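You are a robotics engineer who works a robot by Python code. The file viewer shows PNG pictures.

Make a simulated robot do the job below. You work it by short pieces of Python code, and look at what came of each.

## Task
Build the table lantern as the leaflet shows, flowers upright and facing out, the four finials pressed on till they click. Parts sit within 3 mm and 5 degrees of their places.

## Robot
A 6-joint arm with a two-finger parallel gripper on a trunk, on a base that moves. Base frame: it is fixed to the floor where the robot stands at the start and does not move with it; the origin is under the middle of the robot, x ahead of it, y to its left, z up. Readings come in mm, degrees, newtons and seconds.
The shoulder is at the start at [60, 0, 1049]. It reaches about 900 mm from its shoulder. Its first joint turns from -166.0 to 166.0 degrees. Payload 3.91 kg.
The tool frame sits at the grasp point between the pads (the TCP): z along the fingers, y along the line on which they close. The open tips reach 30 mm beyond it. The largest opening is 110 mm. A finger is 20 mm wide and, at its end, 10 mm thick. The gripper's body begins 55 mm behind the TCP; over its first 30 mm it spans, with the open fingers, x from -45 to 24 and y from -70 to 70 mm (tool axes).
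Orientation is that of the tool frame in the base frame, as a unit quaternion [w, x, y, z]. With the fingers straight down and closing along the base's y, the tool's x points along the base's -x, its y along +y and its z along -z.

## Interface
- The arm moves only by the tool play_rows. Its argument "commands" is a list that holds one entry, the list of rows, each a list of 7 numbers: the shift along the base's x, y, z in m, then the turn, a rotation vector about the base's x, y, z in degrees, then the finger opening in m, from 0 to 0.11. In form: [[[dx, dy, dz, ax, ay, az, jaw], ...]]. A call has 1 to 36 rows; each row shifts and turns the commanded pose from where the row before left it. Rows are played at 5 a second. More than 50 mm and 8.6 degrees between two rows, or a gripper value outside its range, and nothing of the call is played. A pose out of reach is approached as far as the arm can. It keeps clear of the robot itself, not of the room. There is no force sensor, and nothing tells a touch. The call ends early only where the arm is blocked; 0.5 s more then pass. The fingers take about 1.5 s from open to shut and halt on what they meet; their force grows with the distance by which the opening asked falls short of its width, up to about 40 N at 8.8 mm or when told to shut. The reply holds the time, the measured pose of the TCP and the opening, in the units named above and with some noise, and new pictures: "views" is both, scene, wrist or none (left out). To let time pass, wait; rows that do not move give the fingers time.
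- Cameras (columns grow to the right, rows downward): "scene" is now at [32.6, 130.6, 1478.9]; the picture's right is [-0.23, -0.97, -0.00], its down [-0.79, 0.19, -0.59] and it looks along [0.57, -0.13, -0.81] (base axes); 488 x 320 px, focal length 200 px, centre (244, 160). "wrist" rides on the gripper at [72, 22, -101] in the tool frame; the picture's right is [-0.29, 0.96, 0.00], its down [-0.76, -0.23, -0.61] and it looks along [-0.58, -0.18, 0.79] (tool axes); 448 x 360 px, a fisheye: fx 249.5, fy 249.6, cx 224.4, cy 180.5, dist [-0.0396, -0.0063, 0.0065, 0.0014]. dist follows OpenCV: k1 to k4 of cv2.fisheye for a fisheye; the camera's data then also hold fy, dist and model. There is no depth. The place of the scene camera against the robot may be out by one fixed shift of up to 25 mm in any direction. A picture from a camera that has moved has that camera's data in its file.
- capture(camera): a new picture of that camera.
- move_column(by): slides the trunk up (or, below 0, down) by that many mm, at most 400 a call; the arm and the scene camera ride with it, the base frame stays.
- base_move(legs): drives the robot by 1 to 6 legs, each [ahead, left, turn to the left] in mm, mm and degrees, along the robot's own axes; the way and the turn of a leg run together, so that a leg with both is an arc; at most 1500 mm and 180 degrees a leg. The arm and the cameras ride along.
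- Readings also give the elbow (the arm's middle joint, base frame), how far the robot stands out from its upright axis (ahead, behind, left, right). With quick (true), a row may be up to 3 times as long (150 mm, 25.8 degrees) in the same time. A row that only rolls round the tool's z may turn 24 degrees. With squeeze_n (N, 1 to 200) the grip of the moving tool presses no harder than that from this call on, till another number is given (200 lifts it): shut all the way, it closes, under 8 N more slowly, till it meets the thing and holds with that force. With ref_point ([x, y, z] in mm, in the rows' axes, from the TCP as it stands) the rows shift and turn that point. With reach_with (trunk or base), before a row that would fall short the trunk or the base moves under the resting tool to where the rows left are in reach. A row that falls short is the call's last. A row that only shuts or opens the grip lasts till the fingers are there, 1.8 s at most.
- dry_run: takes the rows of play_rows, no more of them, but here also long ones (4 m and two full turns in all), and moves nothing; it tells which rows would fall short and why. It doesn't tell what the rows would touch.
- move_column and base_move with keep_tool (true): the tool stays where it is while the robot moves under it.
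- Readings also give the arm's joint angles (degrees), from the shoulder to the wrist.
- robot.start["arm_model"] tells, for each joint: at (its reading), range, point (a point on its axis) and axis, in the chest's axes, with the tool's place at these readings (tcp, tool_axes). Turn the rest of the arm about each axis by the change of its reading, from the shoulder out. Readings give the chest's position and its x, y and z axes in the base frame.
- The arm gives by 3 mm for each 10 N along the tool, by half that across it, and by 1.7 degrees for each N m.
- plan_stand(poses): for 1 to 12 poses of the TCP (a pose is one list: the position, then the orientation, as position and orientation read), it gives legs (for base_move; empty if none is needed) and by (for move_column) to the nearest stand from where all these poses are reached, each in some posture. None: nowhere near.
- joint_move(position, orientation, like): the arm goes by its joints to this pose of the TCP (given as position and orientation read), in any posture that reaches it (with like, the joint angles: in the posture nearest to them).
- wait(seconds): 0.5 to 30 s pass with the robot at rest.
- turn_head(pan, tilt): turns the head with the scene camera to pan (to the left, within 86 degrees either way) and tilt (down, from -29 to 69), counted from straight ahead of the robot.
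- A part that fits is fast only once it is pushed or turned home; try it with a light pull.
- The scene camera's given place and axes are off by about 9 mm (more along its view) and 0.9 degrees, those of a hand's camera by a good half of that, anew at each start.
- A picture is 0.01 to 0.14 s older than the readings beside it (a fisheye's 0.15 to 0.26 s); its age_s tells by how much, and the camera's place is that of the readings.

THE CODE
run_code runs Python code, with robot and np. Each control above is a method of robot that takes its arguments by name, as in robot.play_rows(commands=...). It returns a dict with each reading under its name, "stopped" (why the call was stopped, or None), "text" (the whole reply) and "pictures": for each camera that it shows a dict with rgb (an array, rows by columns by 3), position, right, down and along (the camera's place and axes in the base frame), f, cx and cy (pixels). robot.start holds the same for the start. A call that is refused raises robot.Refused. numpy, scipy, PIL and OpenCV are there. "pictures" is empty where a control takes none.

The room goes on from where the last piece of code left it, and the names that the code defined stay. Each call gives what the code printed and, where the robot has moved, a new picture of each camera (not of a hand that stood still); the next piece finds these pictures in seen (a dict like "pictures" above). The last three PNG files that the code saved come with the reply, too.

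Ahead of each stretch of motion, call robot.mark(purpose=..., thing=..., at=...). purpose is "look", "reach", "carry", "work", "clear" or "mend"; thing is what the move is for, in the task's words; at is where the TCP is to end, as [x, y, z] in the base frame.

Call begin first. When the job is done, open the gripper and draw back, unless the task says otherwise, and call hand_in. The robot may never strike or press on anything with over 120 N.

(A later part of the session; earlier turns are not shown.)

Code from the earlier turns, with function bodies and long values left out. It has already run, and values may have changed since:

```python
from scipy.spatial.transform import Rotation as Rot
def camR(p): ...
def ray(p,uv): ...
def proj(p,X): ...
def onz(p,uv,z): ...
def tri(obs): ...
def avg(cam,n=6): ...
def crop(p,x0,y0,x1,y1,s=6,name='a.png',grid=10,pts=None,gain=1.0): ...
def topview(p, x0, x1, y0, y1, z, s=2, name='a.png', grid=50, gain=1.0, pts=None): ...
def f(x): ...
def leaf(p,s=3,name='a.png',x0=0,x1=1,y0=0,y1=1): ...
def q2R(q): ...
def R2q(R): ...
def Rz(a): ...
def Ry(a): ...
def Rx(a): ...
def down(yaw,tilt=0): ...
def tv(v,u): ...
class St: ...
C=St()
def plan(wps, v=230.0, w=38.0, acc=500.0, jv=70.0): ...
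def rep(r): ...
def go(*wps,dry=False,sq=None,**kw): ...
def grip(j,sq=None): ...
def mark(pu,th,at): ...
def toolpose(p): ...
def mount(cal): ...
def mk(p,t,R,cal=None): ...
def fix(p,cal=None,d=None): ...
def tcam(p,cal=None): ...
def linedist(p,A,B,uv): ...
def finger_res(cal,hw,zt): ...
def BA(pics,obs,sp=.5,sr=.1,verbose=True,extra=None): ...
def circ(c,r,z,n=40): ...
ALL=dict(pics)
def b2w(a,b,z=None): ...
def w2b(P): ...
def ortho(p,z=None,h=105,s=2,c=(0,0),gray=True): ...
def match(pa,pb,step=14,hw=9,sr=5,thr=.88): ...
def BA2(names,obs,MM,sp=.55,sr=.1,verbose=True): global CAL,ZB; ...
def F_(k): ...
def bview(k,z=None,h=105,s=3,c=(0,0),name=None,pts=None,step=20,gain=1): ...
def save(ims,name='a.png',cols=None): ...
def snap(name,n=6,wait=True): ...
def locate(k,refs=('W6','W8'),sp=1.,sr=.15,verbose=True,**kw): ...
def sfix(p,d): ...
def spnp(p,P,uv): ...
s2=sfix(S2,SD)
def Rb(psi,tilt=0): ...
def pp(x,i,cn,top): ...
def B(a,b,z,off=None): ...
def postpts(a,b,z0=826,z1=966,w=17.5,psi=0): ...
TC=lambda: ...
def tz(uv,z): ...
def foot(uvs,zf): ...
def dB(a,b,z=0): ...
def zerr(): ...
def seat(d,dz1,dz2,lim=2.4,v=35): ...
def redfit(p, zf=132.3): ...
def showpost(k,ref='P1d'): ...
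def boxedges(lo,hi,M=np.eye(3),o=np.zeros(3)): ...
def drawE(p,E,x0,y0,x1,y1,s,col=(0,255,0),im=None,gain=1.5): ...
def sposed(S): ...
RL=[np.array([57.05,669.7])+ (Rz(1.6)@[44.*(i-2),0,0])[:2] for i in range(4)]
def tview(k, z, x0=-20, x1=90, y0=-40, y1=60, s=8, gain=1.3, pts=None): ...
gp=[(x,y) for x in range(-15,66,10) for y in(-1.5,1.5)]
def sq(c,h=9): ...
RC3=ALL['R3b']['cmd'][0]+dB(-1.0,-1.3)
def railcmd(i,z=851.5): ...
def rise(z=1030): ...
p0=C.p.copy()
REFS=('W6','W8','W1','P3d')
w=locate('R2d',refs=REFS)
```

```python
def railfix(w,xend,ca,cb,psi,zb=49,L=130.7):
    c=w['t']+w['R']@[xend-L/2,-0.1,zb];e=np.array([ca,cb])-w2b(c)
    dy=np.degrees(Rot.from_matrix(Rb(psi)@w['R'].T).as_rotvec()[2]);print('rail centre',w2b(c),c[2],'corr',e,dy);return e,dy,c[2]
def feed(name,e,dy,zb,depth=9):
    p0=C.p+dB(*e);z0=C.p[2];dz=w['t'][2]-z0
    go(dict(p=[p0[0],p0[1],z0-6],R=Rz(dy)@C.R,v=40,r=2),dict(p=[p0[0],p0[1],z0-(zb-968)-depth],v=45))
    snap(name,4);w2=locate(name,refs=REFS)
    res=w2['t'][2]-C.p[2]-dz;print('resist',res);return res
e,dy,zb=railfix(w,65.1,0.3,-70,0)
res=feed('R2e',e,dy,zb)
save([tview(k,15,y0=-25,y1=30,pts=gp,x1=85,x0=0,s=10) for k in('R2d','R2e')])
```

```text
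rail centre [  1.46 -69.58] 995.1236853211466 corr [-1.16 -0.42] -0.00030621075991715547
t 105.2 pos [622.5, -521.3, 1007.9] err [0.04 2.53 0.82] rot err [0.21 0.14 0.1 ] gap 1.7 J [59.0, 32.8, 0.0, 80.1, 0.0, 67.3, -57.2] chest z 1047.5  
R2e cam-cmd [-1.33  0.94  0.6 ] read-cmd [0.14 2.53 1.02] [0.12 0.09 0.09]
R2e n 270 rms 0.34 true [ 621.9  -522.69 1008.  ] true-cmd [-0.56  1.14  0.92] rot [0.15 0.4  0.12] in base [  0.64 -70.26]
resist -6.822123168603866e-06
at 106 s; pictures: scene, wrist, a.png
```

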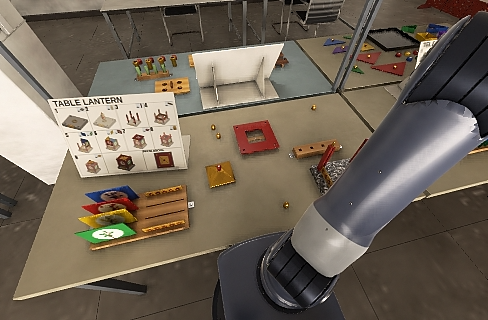

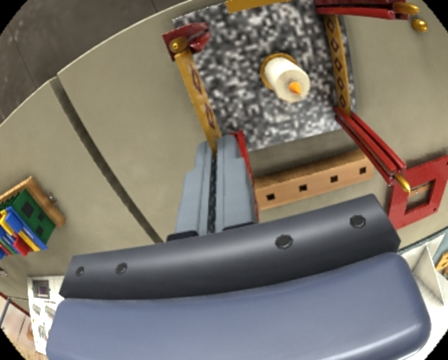

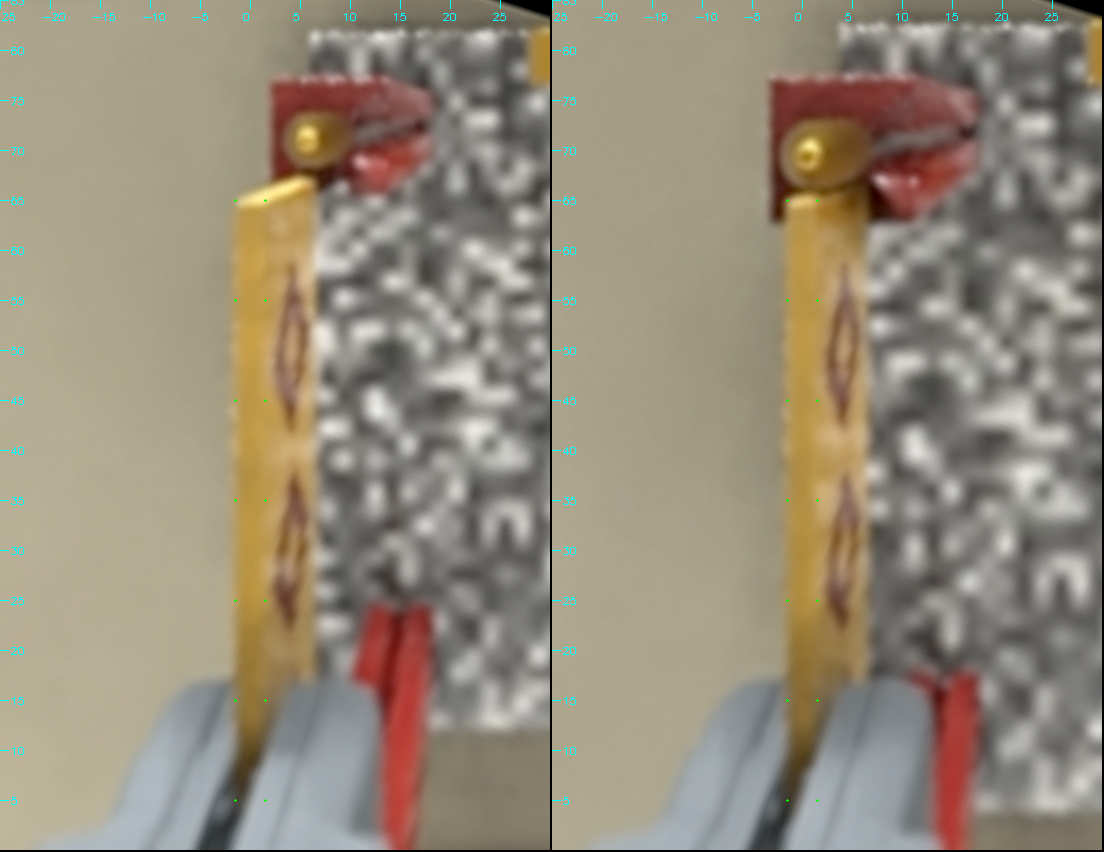

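```python
def slide(name,z):
    go(dict(p=[C.p[0],C.p[1],z+14],v=100,r=0),dict(p=[C.p[0],C.p[1],z],v=35))
    snap(name,4);return locate(name,refs=REFS)
w=slide('R2g',875.3)
if abs(w['t'][2]-877.2)<1.8:
    mark('clear','rail',[C.p[0],C.p[1],1040])
    grip(16)
    RC3=RC3+dB(-.5,0)
    mark('reach','rail',railcmd(3))
    r=go(dict(p=[C.p[0],C.p[1],1050],r=30),dict(p=B(30,150,1055),R=Rb(15),r=80),dict(p=B(95,590,990),R=Rb(86),r=80),dict(p=railcmd(3,905),R=Rb(91.5),j=18,r=30),dict(p=railcmd(3),j=16,v=110))
    snap('R4b',6)
    save([tview(k,15,y0=-30,y1=55,pts=gp) for k in('R3c','R4b')])
```

```text
t 107.6 pos [621.8, -523.5, 877.9] err [-0.66  0.33  2.6 ] rot err [0.1  0.13 0.1 ] gap 1.7 J [58.9, 45.1, 0.0, 86.1, -0.1, 49.0, -57.2] chest z 1047.6  
R2g cam-cmd [0.38 2.   1.54] read-cmd [-0.66  0.43  2.6 ] [ 0.12  0.19 -0.01]
R2g n 168 rms 0.15 true [ 621.31 -522.51  877.82] true-cmd [-1.15  1.32  2.52] rot [0.11 0.17 0.13] in base [  0.1  -69.95]
t 108.8 pos [621.9, -522.0, 875.7] err [-0.56  1.83  0.4 ] rot err [0.09 0.24 0.1 ] gap 15.8 J [58.9, 45.3, 0.0, 86.2, -0.1, 48.6, -57.1] chest z 1047.4  
t 114.8 pos [546.2, 222.0, 853.1] err [-0.48  3.19  1.6 ] rot err [ 0.07  0.09 -0.24] gap 16.8 J [-42.5, 50.5, 0.0, 81.0, 0.2, 48.5, -47.3] chest z 1048.4  
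R4b cam-cmd [-0.99  3.29 -0.06] read-cmd [-0.48  3.19  1.6 ] [-0.04  0.12 -0.06]
at 115 s; pictures: scene, wrist, a.png
```

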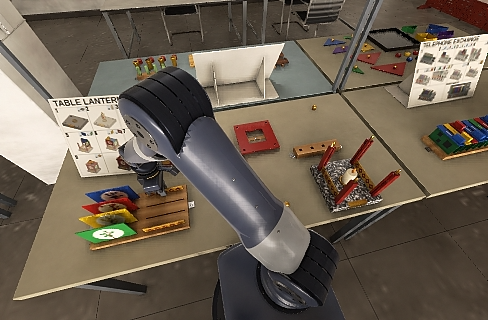

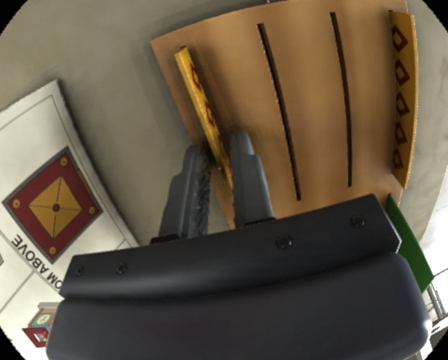

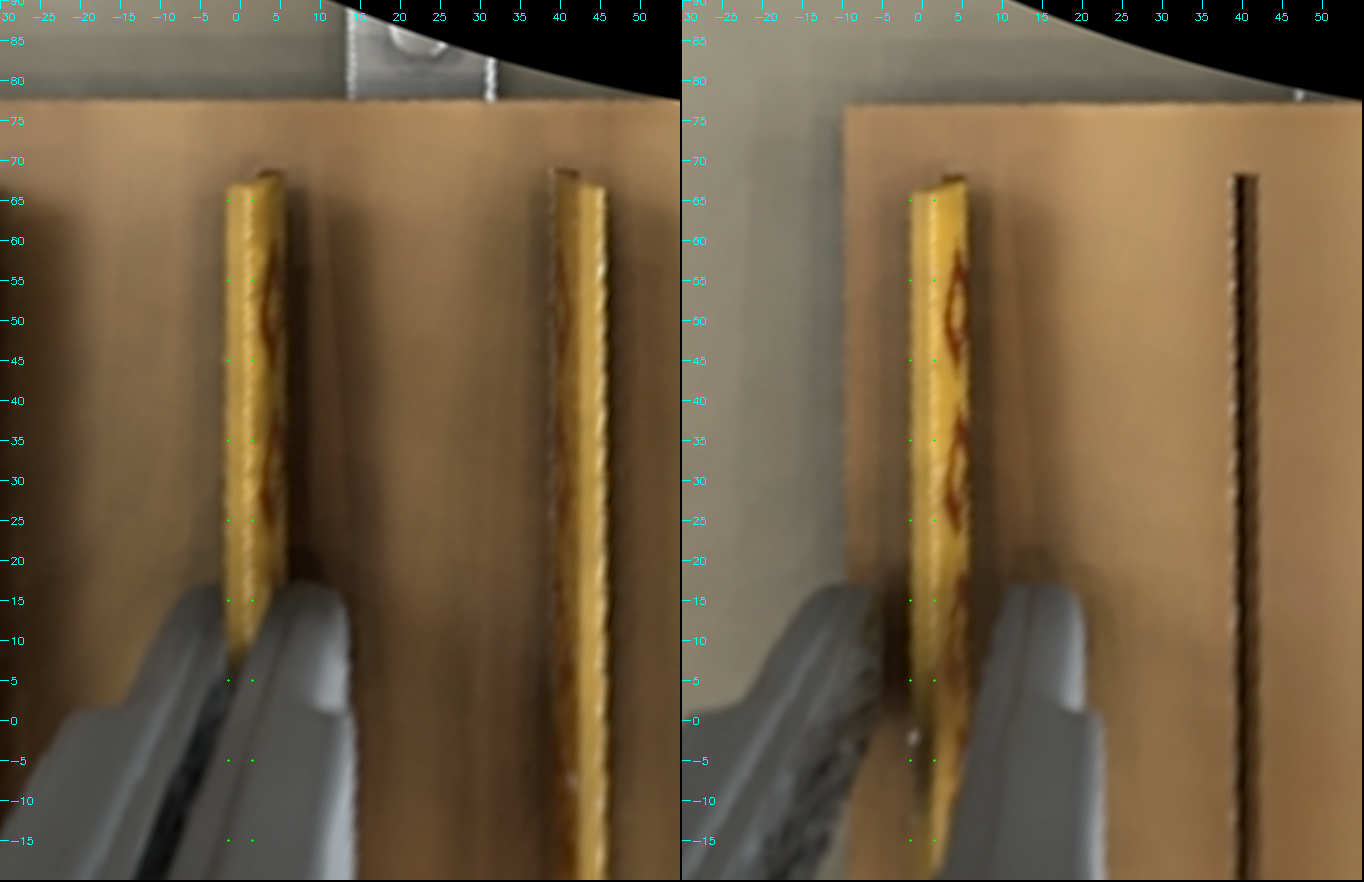

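```python
grip(0,sq=40)
mark('carry','rail',B(70,0,878))
p0=C.p.copy()
r=go(dict(p=p0+[0,0,18],v=70,r=1),dict(p=p0+[0,0,90],r=50),dict(p=B(85,450,1050),r=100),dict(p=B(71,70,1066),R=Rb(90),r=50),dict(p=B(70,0,1044)))
snap('R4d',8);w=locate('R4d',refs=REFS)
save([tview(k,15,y0=-25,y1=30,pts=gp,x1=85,x0=0,s=10) for k in('R3d','R4d')]+[bview('R4d',z=968,h=18,s=12,c=(70,-70),step=5,pts=sq((70,-70)),gain=1.3)])
```

```text
t 116.1 pos [546.4, 221.9, 853.3] err [-0.28  3.09  1.8 ] rot err [ 0.05  0.25 -0.08] gap 1.8 J [-42.5, 50.5, 0.0, 80.9, 0.2, 48.7, -47.4] chest z 1048.4  
t 121.2 pos [675.6, -435.6, 1043.3] err [1.27 3.43 0.1 ] rot err [-0.05 -0.25  0.37] gap 1.8 J [46.7, 28.5, 0.0, 79.6, 0.1, 71.6, -135.4] chest z 1047.6  
R4d cam-cmd [-1.51  2.25  0.5 ] read-cmd [1.17 3.23 0.2 ] [-0.17 -0.34  0.44]
R4d n 244 rms 0.13 true [ 673.97 -438.18 1044.01] true-cmd [-0.36  0.85  0.81] rot [-0.04 -0.26  0.38] in base [70.93 -0.17]
at 122 s; pictures: scene, wrist, a.png
```

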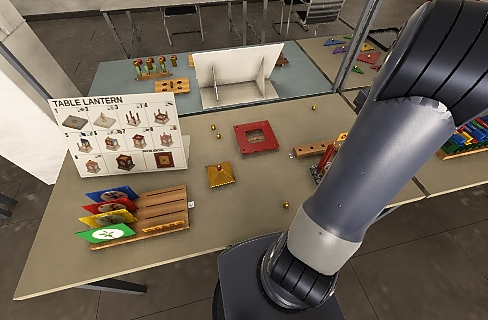

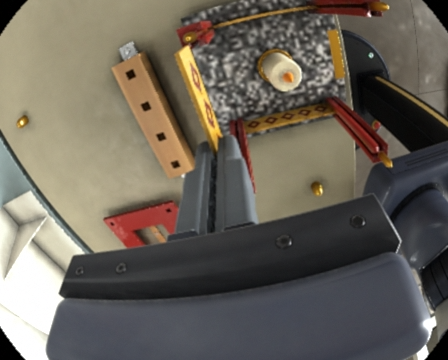

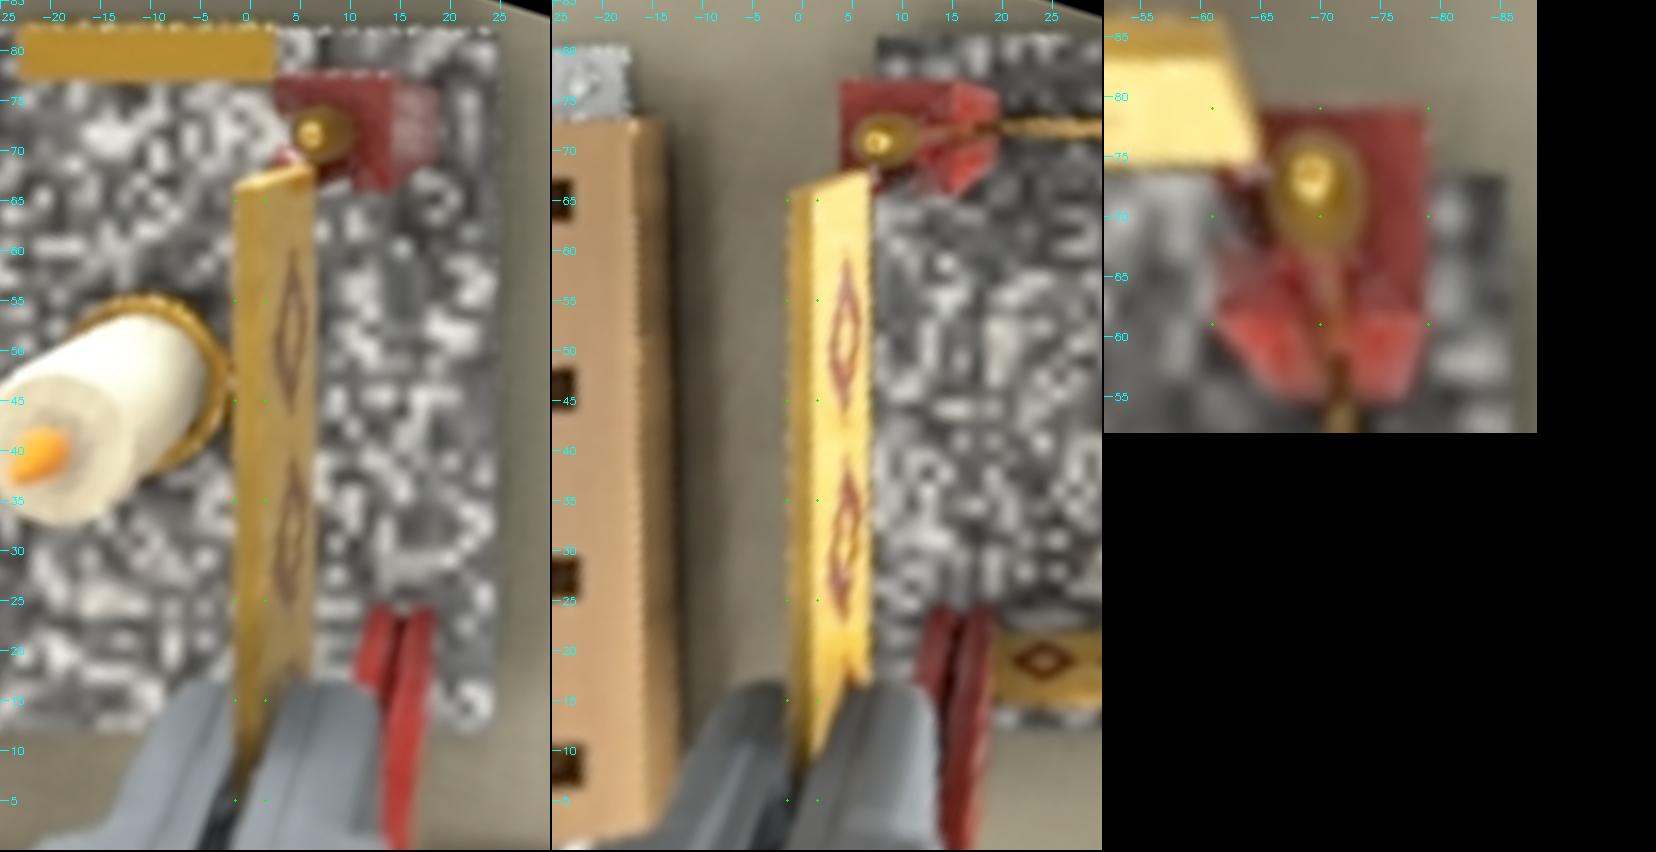

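```python
e,dy,zb=railfix(w,66.0,70.1,0,90,zb=50)
res=feed('R4e',e,dy,zb)
save([tview(k,15,y0=-25,y1=30,pts=gp,x1=85,x0=0,s=10) for k in('R4d','R4e')])
if res<1.2:
    w=slide('R4g',876)
    save([tview(k,15,y0=-25,y1=30,pts=gp,x1=85,x0=0,s=10) for k in('R4d','R4e','R4g')])
```

```text
rail centre [71.25 -0.9 ] 994.0104346900433 corr [-1.15  0.9 ] -0.37761255523565507
t 123.0 pos [674.1, -436.7, 1009.5] err [1.09 1.72 1.31] rot err [ 0.02 -0.16  0.17] gap 1.8 J [46.9, 30.8, 0.0, 82.7, 0.1, 66.3, -135.1] chest z 1047.6  
R4e cam-cmd [-0.13  0.87  1.16] read-cmd [0.89 1.92 1.71] [-0.13 -0.28  0.24]
R4e n 234 rms 0.16 true [ 672.66 -439.18 1009.77] true-cmd [-0.35 -0.75  1.58] rot [ 0.05 -0.25  0.25] in base [69.42 -0.84]
resist 0.7735617934486072
t 125.5 pos [673.2, -436.9, 878.0] err [0.19 1.52 2.  ] rot err [ 0.02 -0.16  0.17] gap 1.8 J [46.8, 43.5, 0.0, 89.0, 0.2, 47.3, -135.1] chest z 1047.7  
R4g cam-cmd [-2.06  2.13  3.09] read-cmd [0.09 1.42 2.  ] [ 0.13 -0.24  0.36]
R4g n 152 rms 0.25 true [ 672.59 -438.61  878.8 ] true-cmd [-0.42 -0.19  2.8 ] rot [ 0.19 -0.27  0.24] in base [69.48 -0.27]
at 126 s; pictures: scene, wrist, a.png
```

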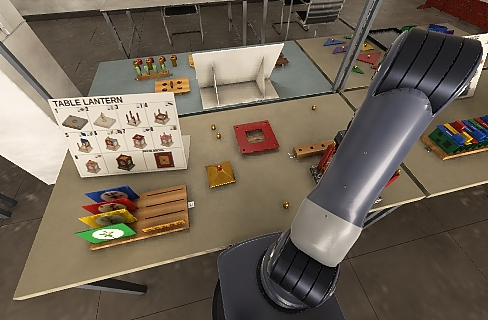

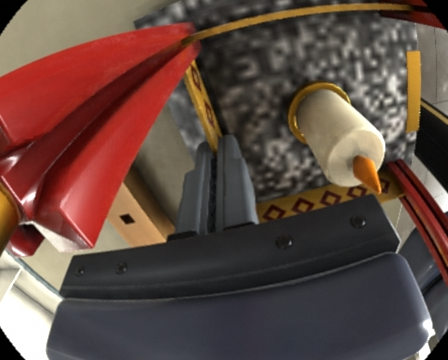

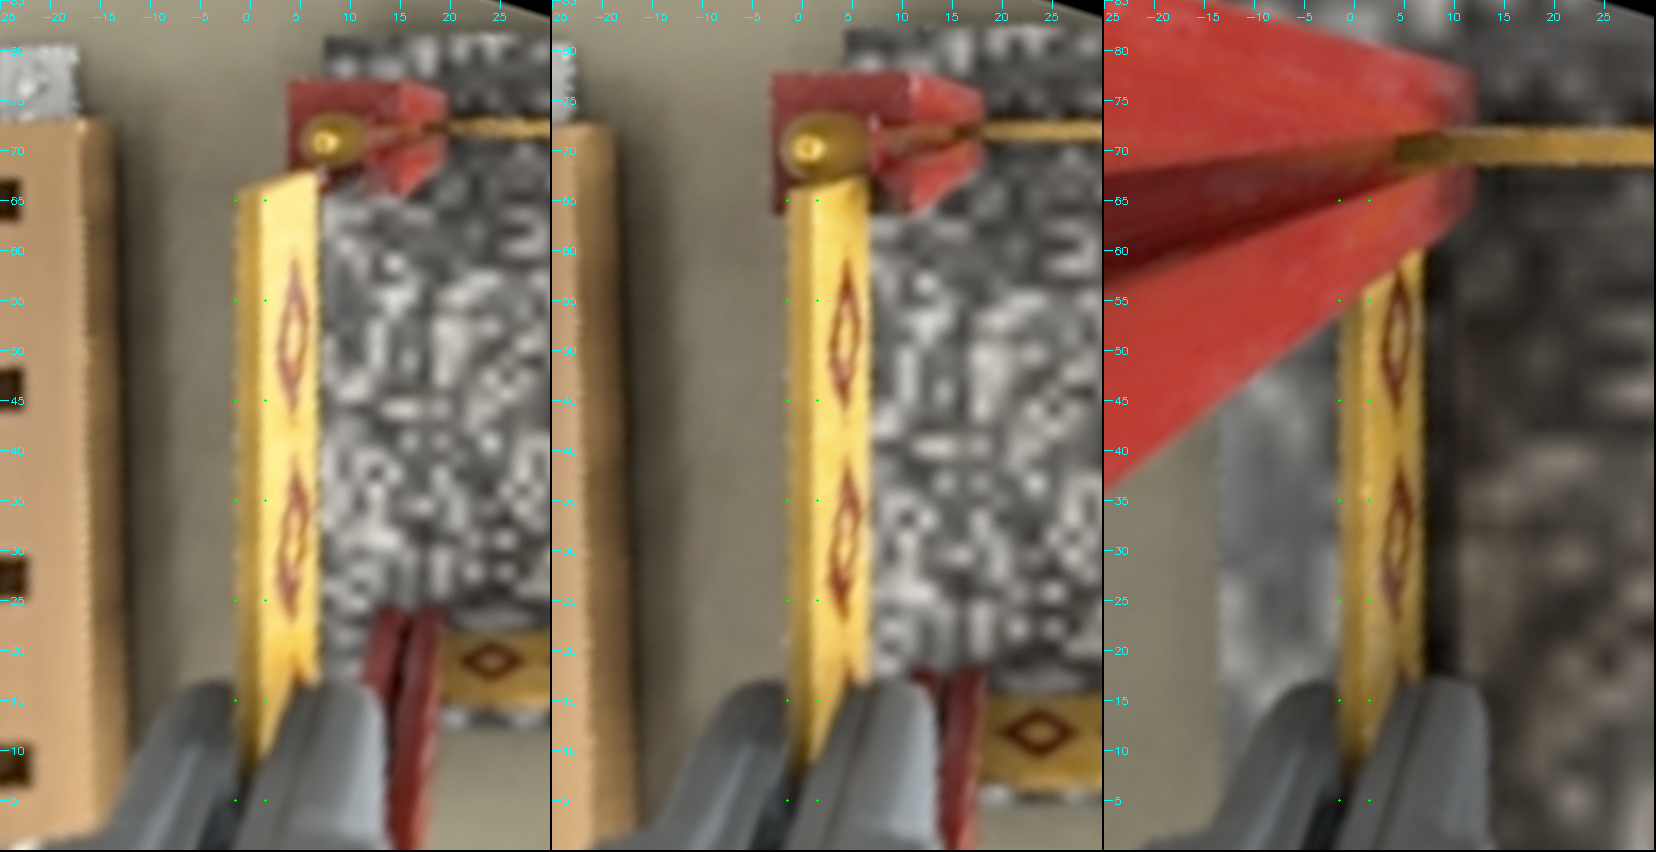

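```python
mark('clear','rail',[C.p[0],C.p[1],1040])
grip(16)
mark('reach','rail',railcmd(0))
r=go(dict(p=[C.p[0],C.p[1],1050],r=30),dict(p=B(55,170,1055),r=80),dict(p=B(-20,590,990),R=Rb(91),r=80),dict(p=railcmd(0,905),R=Rb(91.5),j=18,r=30),dict(p=railcmd(0),j=16,v=110))
snap('R1b',6)
save([tview(k,15,y0=-30,y1=55,pts=gp) for k in('R3c','R1b')])
```

```text
t 126.6 pos [672.4, -438.5, 878.2] err [-0.61 -0.08  2.2 ] rot err [ 0.11 -0.23  0.17] gap 15.7 J [46.9, 43.7, 0.0, 88.9, 0.2, 47.2, -135.2] chest z 1047.5  
t 132.5 pos [418.7, 184.1, 852.4] err [-0.5  -0.45  0.9 ] rot err [-0.07 -0.09  0.01] gap 16.8 J [-55.4, 41.5, 0.0, 100.1, -0.2, 38.2, -34.2] chest z 1048.8  
R1b cam-cmd [-0.93  1.23  1.97] read-cmd [-0.4  -0.35  1.  ] [ 0.12 -0.14 -0.16]
at 133 s; pictures: scene, wrist, a.png
```

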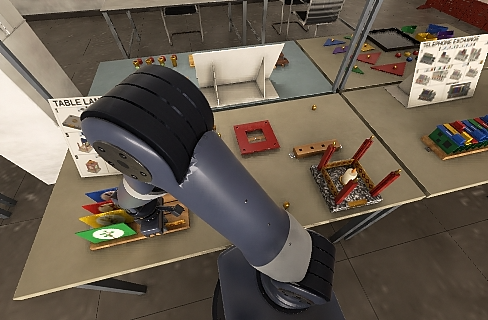

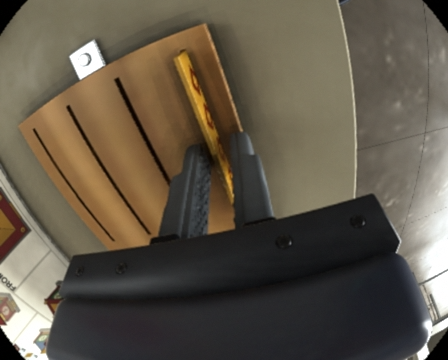

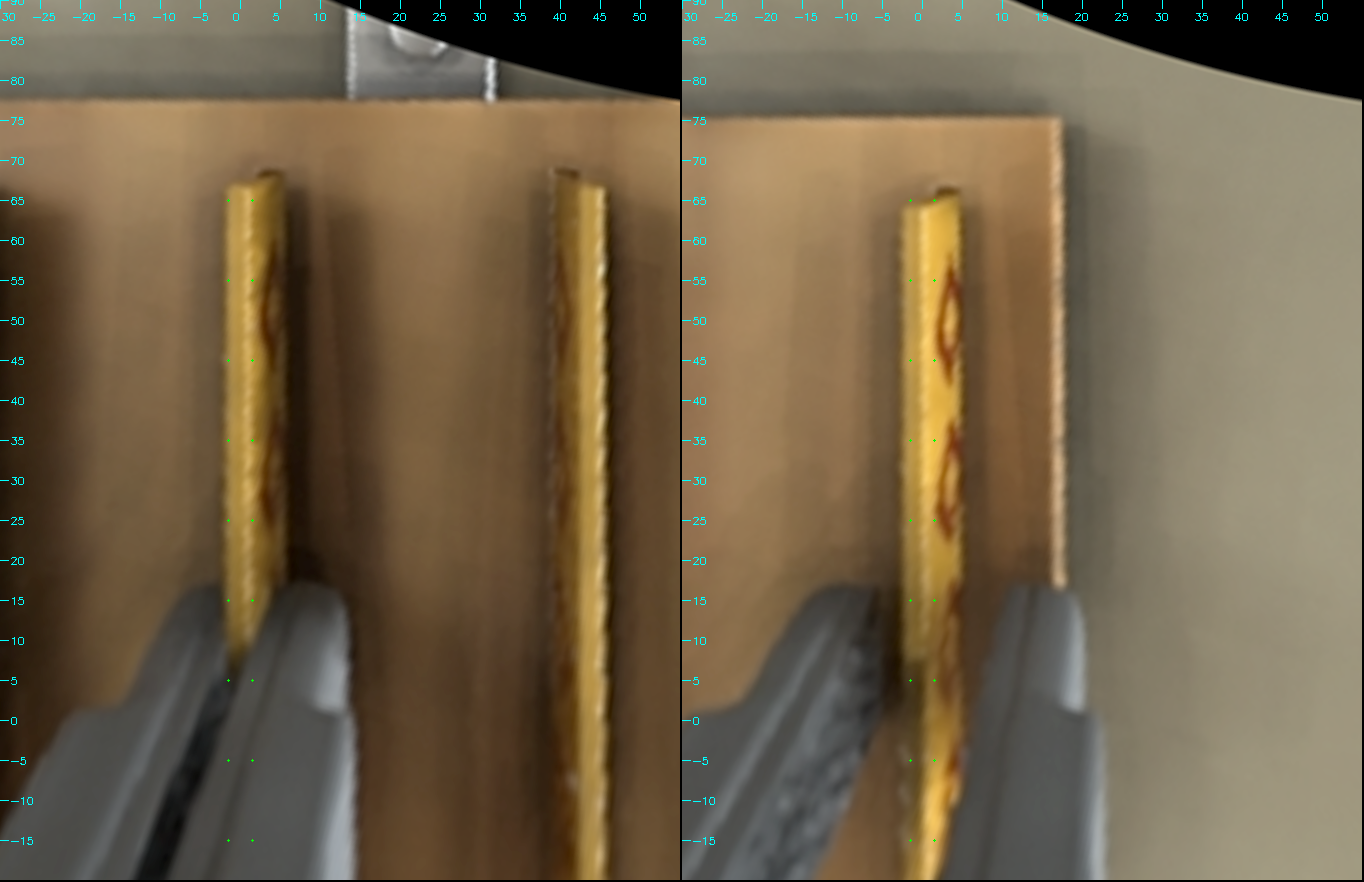

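```python
grip(0,sq=40)
mark('carry','rail',B(-70,0,878))
p0=C.p.copy()
r=go(dict(p=p0+[0,0,18],v=70,r=1),dict(p=p0+[0,0,90],r=50),dict(p=B(30,380,1050),r=140),dict(p=B(-60,70,1066),R=Rb(89.8),r=50),dict(p=B(-70.3,-0.5,1044)))
snap('R1d',8);w=locate('R1d',refs=REFS)
save([tview(k,15,y0=-25,y1=30,pts=gp,x1=85,x0=0,s=10) for k in('R3d','R1d')]+[bview('R1d',z=968,h=18,s=12,c=(-70,-70),step=5,pts=sq((-70,-70)),gain=1.3)])
```

```text
t 133.6 pos [419.5, 184.5, 853.8] err [ 0.3  -0.05  2.3 ] rot err [-0.14 -0.18  0.01] gap 1.8 J [-55.3, 41.5, 0.0, 100.0, -0.3, 38.4, -34.2] chest z 1048.8  
t 138.7 pos [538.3, -470.2, 1044.5] err [0.31 1.93 1.3 ] rot err [-0.27  0.21  0.16] gap 1.7 J [62.0, 16.5, 0.0, 95.9, -0.3, 67.5, -150.0] chest z 1050.2  
R1d cam-cmd [0.52 1.64 2.15] read-cmd [0.41 1.93 1.4 ] [-0.26  0.11 -0.04]
R1d n 167 rms 0.14 true [ 538.73 -472.38 1045.61] true-cmd [ 0.74 -0.25  2.41] rot [-0.25  0.15  0.04] in base [-68.56  -2.  ]
at 139 s; pictures: scene, wrist, a.png
```

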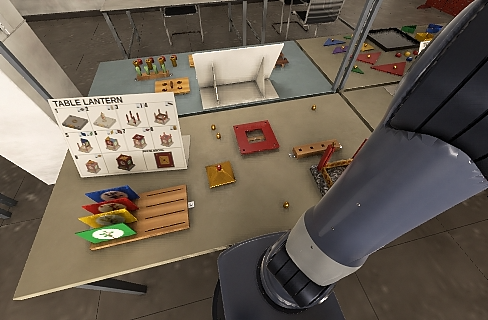

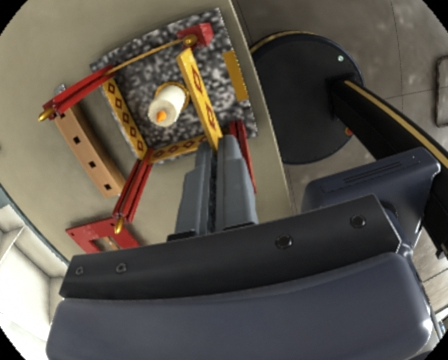

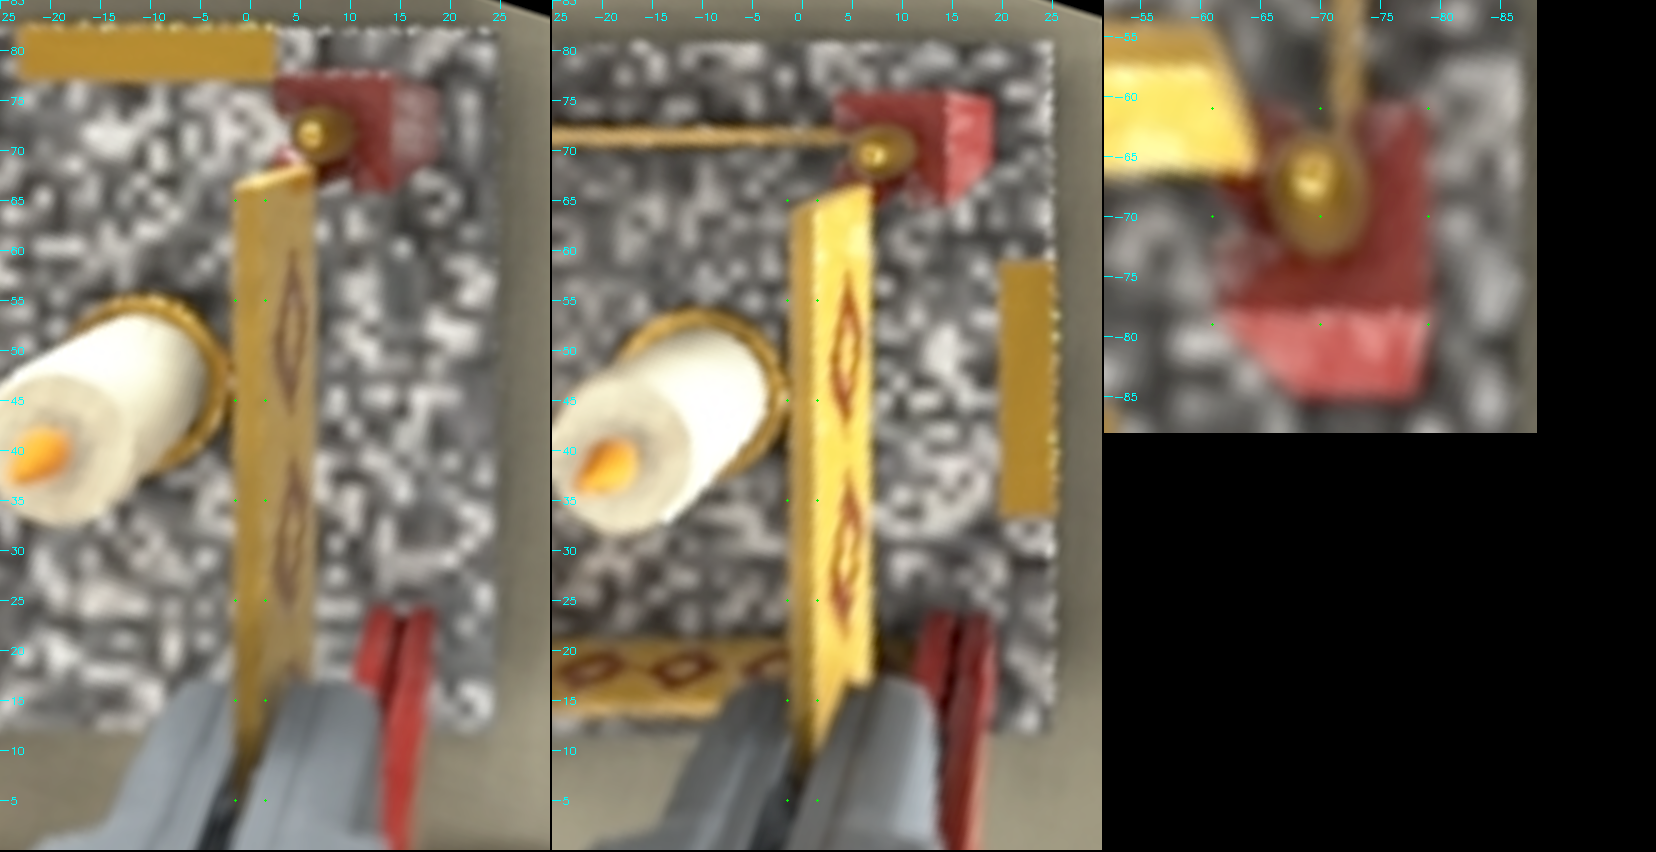

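```python
e,dy,zb=railfix(w,64.3,-69.4,0,90,zb=51)
res=feed('R1e',e,dy,zb)
save([tview(k,15,y0=-25,y1=30,pts=gp,x1=85,x0=0,s=10) for k in('R1d','R1e')])
if res<1.2:
    w=slide('R1g',876)
    save([tview(k,15,y0=-25,y1=30,pts=gp,x1=85,x0=0,s=10) for k in('R1d','R1e','R1g')])
for n_,a,b in(('greenTL',(74.5,233),(132.3,200.3)),('greenTR',(122,222.3),(174,182)),('yellowTL',(77.5,218),(130,189.5)),('yellowTR',(124,208),(170,172.3)),('redTL',(81,206),(128,179.7)),('redTR',(125.5,196.5),(166.5,164.7)),('blueTL',(84,193.7),(125.7,170)),('blueTR',(127.5,184.7),(163,155.7))):
    P=onz(s2,a,908);print(n_,w2b(P),w2b(onz(s2,a,915)))
```

```text
rail centre [-68.64  -1.13] 994.6099229544184 corr [-0.76  1.13] 0.16008063615073143
t 140.6 pos [537.0, -470.1, 1008.3] err [0.01 1.1  0.71] rot err [-0.27  0.21 -0.  ] gap 1.7 J [62.1, 19.3, 0.0, 99.5, -0.3, 61.1, -150.0] chest z 1050.2  
R1e cam-cmd [-0.98  1.65  1.19] read-cmd [-0.09  1.2   1.01] [-0.24  0.11 -0.18]
R1e n 148 rms 0.15 true [ 537.09 -471.38 1009.2 ] true-cmd [ 0.1  -0.18  1.61] rot [-0.22  0.16 -0.09] in base [-69.93  -0.64]
resist -0.8056825303011692
t 143.2 pos [536.7, -471.7, 878.8] err [-0.29 -0.5   2.8 ] rot err [-0.16 -0.02 -0.08] gap 1.7 J [62.3, 34.9, 0.0, 106.0, -0.2, 39.0, -150.3] chest z 1050.4  
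R1g cam-cmd [-1.37  0.83  3.57] read-cmd [-0.29 -0.6   2.8 ] [-0.25 -0.07 -0.11]
R1g n 22 rms 0.41 true [ 536.7  -472.92  880.06] true-cmd [-0.29 -1.72  4.06] rot [-0.21 -0.08  0.18] in base [-70.66  -2.05]
greenTL [-32.83 888.99] [-36.   883.71]
greenTR [-28.62 761.53] [-31.84 757.79]
yellowTL [ 12.32 892.54] [  8.61 887.21]
yellowTR [ 16.48 761.93] [ 12.72 758.19]
redTL [ 50.79 892.3 ] [ 46.61 886.98]
redTR [ 55.84 762.61] [ 51.6  758.86]
blueTL [ 93.72 893.88] [ 89.03 888.54]
blueTR [ 99.06 761.88] [ 94.3  758.14]
at 144 s; pictures: scene, wrist, a.png
```

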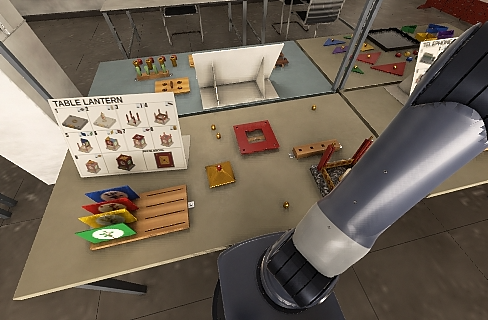

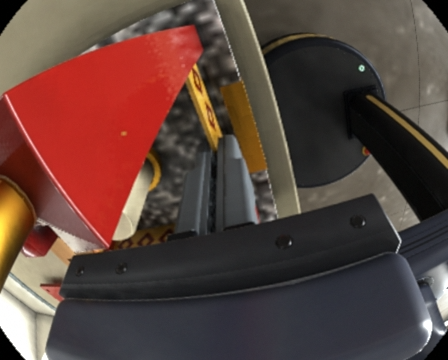

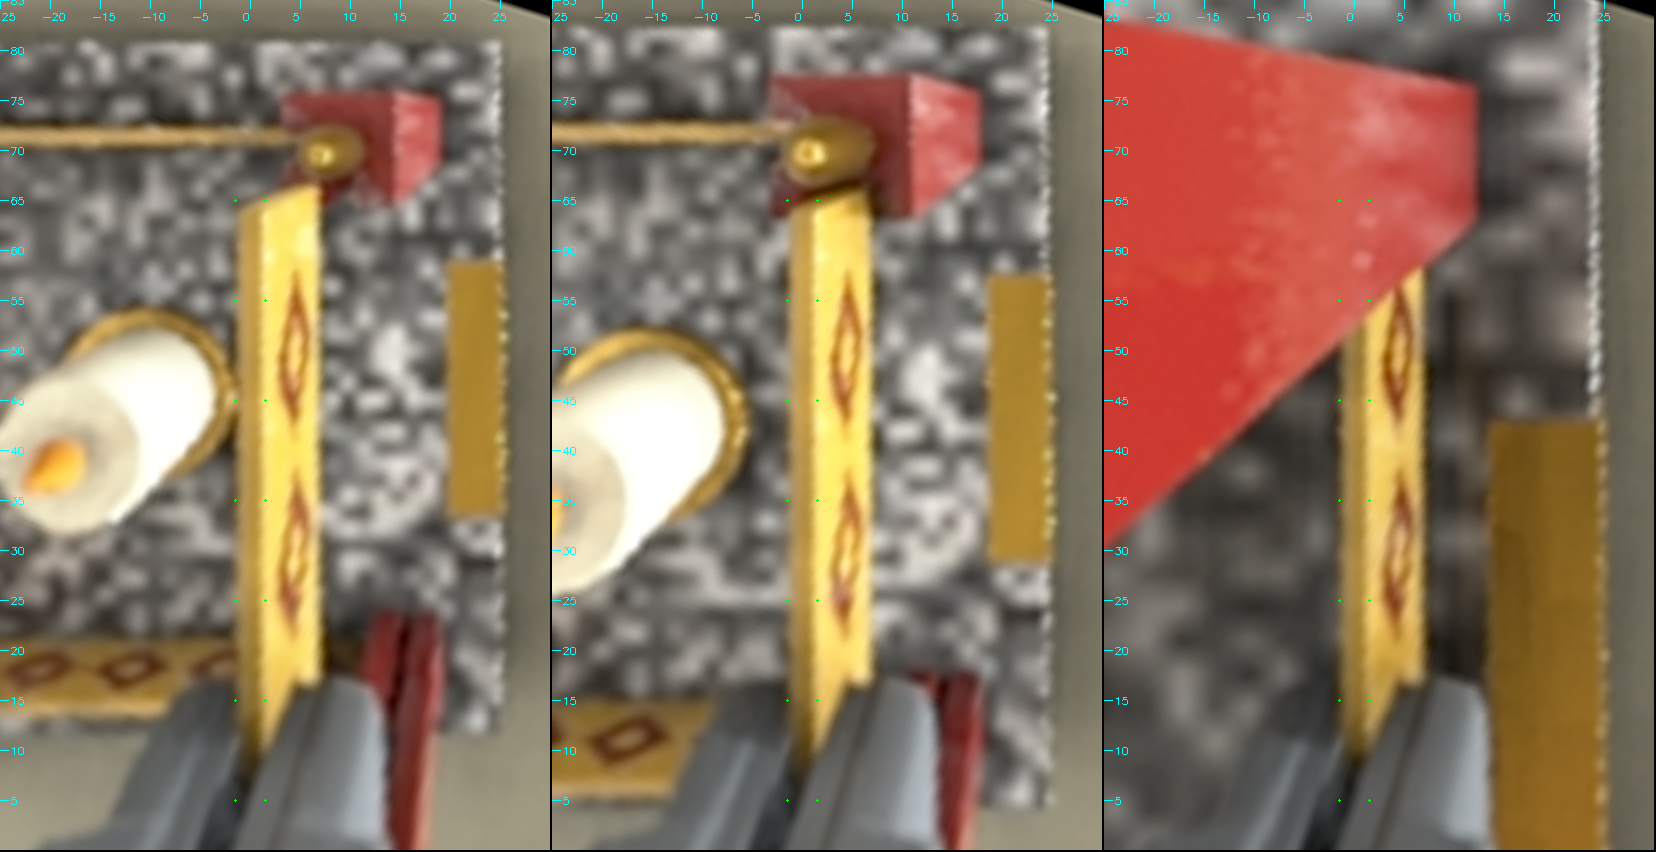

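```python
PL=[r_+np.array([-4.3,155.2]) for r_ in RL]
OFFR=np.array([-0.6,2.0,0.8])
mark('clear','rail',[C.p[0],C.p[1],1040])
grip(16)
mark('reach','blue panel',B(*PL[3],908,OFFR))
r=go(dict(p=[C.p[0],C.p[1],1050],r=30),dict(p=B(-20,200,1055),r=100),dict(p=B(85,720,1025),R=Rb(91.2),r=80),dict(p=B(*PL[3],962,OFFR),R=Rb(91.6),j=22))
snap('Ba',8);w=F_('Ba')
crop(w,60,0,448,260,4,'a.png',gain=1.4)
bview('Ba',z=908,h=95,s=6,c=(35,824),name='b.png',step=10,gain=1.4,pts=[PL[i]+np.array([-1.83,65.3])*s_ for i in range(4) for s_ in(-1,0,1)]);print(w2b(w['t']),w['t'])
```

```text
t 144.3 pos [536.6, -472.1, 877.0] err [-0.39 -0.9   1.  ] rot err [-0.09  0.07 -0.08] gap 15.7 J [62.4, 35.2, 0.0, 106.2, -0.1, 38.5, -150.4] chest z 1050.1  
t 150.5 pos [505.9, 370.5, 963.0] err [-1.72  1.01  1.8 ] rot err [-0.09  0.07  0.23] gap 20.9 J [-53.3, 56.6, 0.0, 46.4, 0.0, 76.9, -36.7] chest z 1048.0  
Ba cam-cmd [-3.43  1.56  2.52] read-cmd [-2.12  1.01  2.  ] [-0.13  0.02  0.21]
[ 94.45 825.94] [504.85 370.78 963.46]
at 151 s; pictures: scene, wrist, a.png, b.png
```

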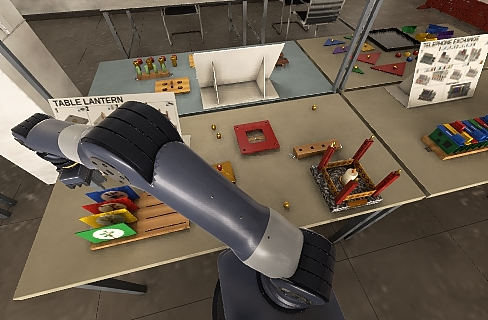

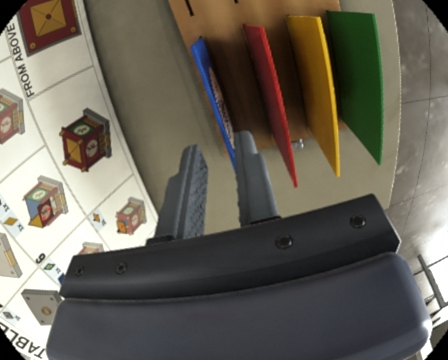

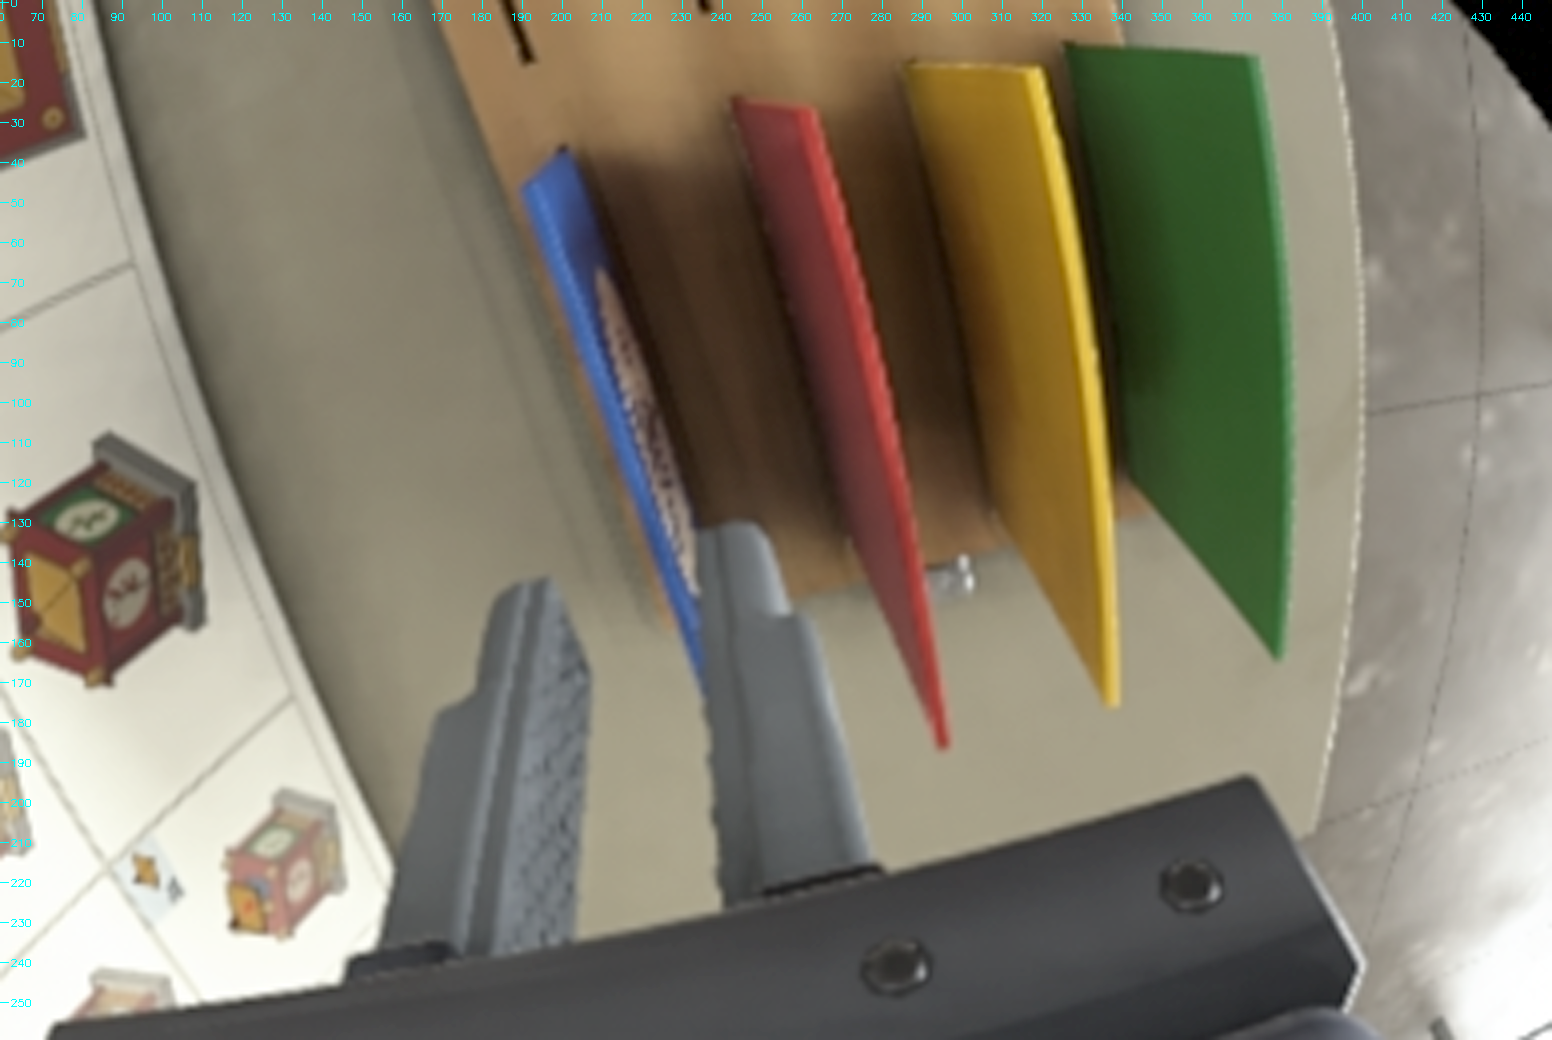

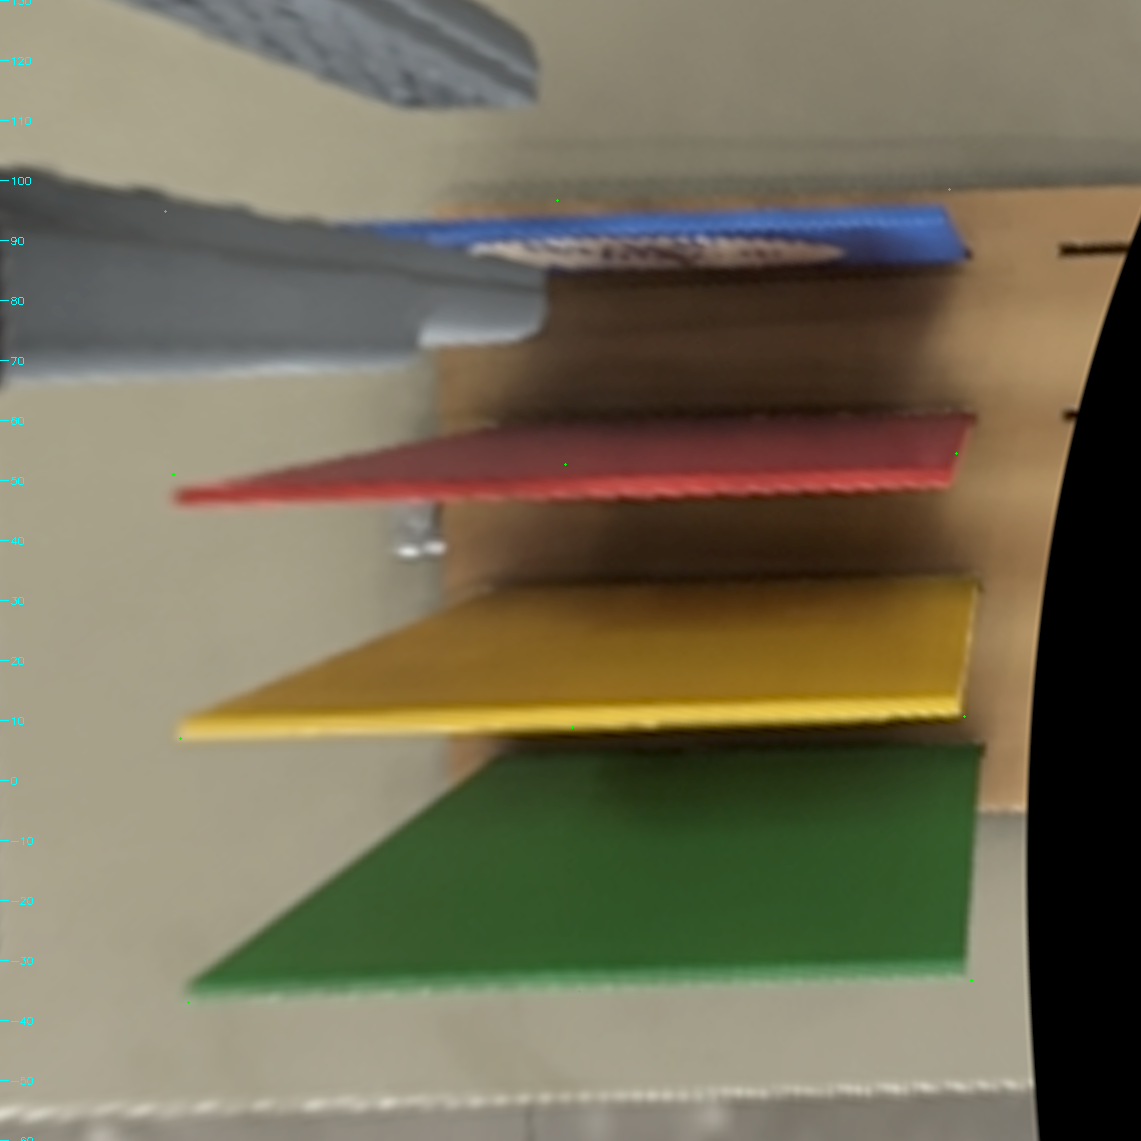

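```python
p0=C.p+dB(0.8,0.6)
r=go(dict(p=[p0[0],p0[1],905.5],R=Rb(91.45),v=110))
snap('Bb',5)
grip(0,sq=40)
snap('Bc',6)
save([tview(k,0,y0=-20,y1=55,pts=gp,x1=85,x0=-10) for k in('Bb','Bc')])
```

```text
t 152.2 pos [509.6, 371.9, 904.5] err [ 1.34  1.64 -1.  ] rot err [-0.18  0.14  0.38] gap 20.9 J [-53.2, 61.0, 0.0, 48.4, 0.0, 70.6, -36.9] chest z 1048.0  
Bb cam-cmd [-0.03  1.7  -0.3 ] read-cmd [0.94 1.44 0.  ] [-0.07 -0.03  0.24]
t 153.5 pos [508.2, 371.3, 905.6] err [-0.06  1.04  0.1 ] rot err [-0.38  0.44  0.22] gap 1.9 J [-53.1, 61.1, 0.0, 48.2, 0.3, 71.1, -37.0] chest z 1048.0  
Bc cam-cmd [-0.34  1.74 -0.98] read-cmd [0.04 1.14 0.  ] [-0.28  0.42  0.25]
at 154 s; pictures: scene, wrist, a.png
```

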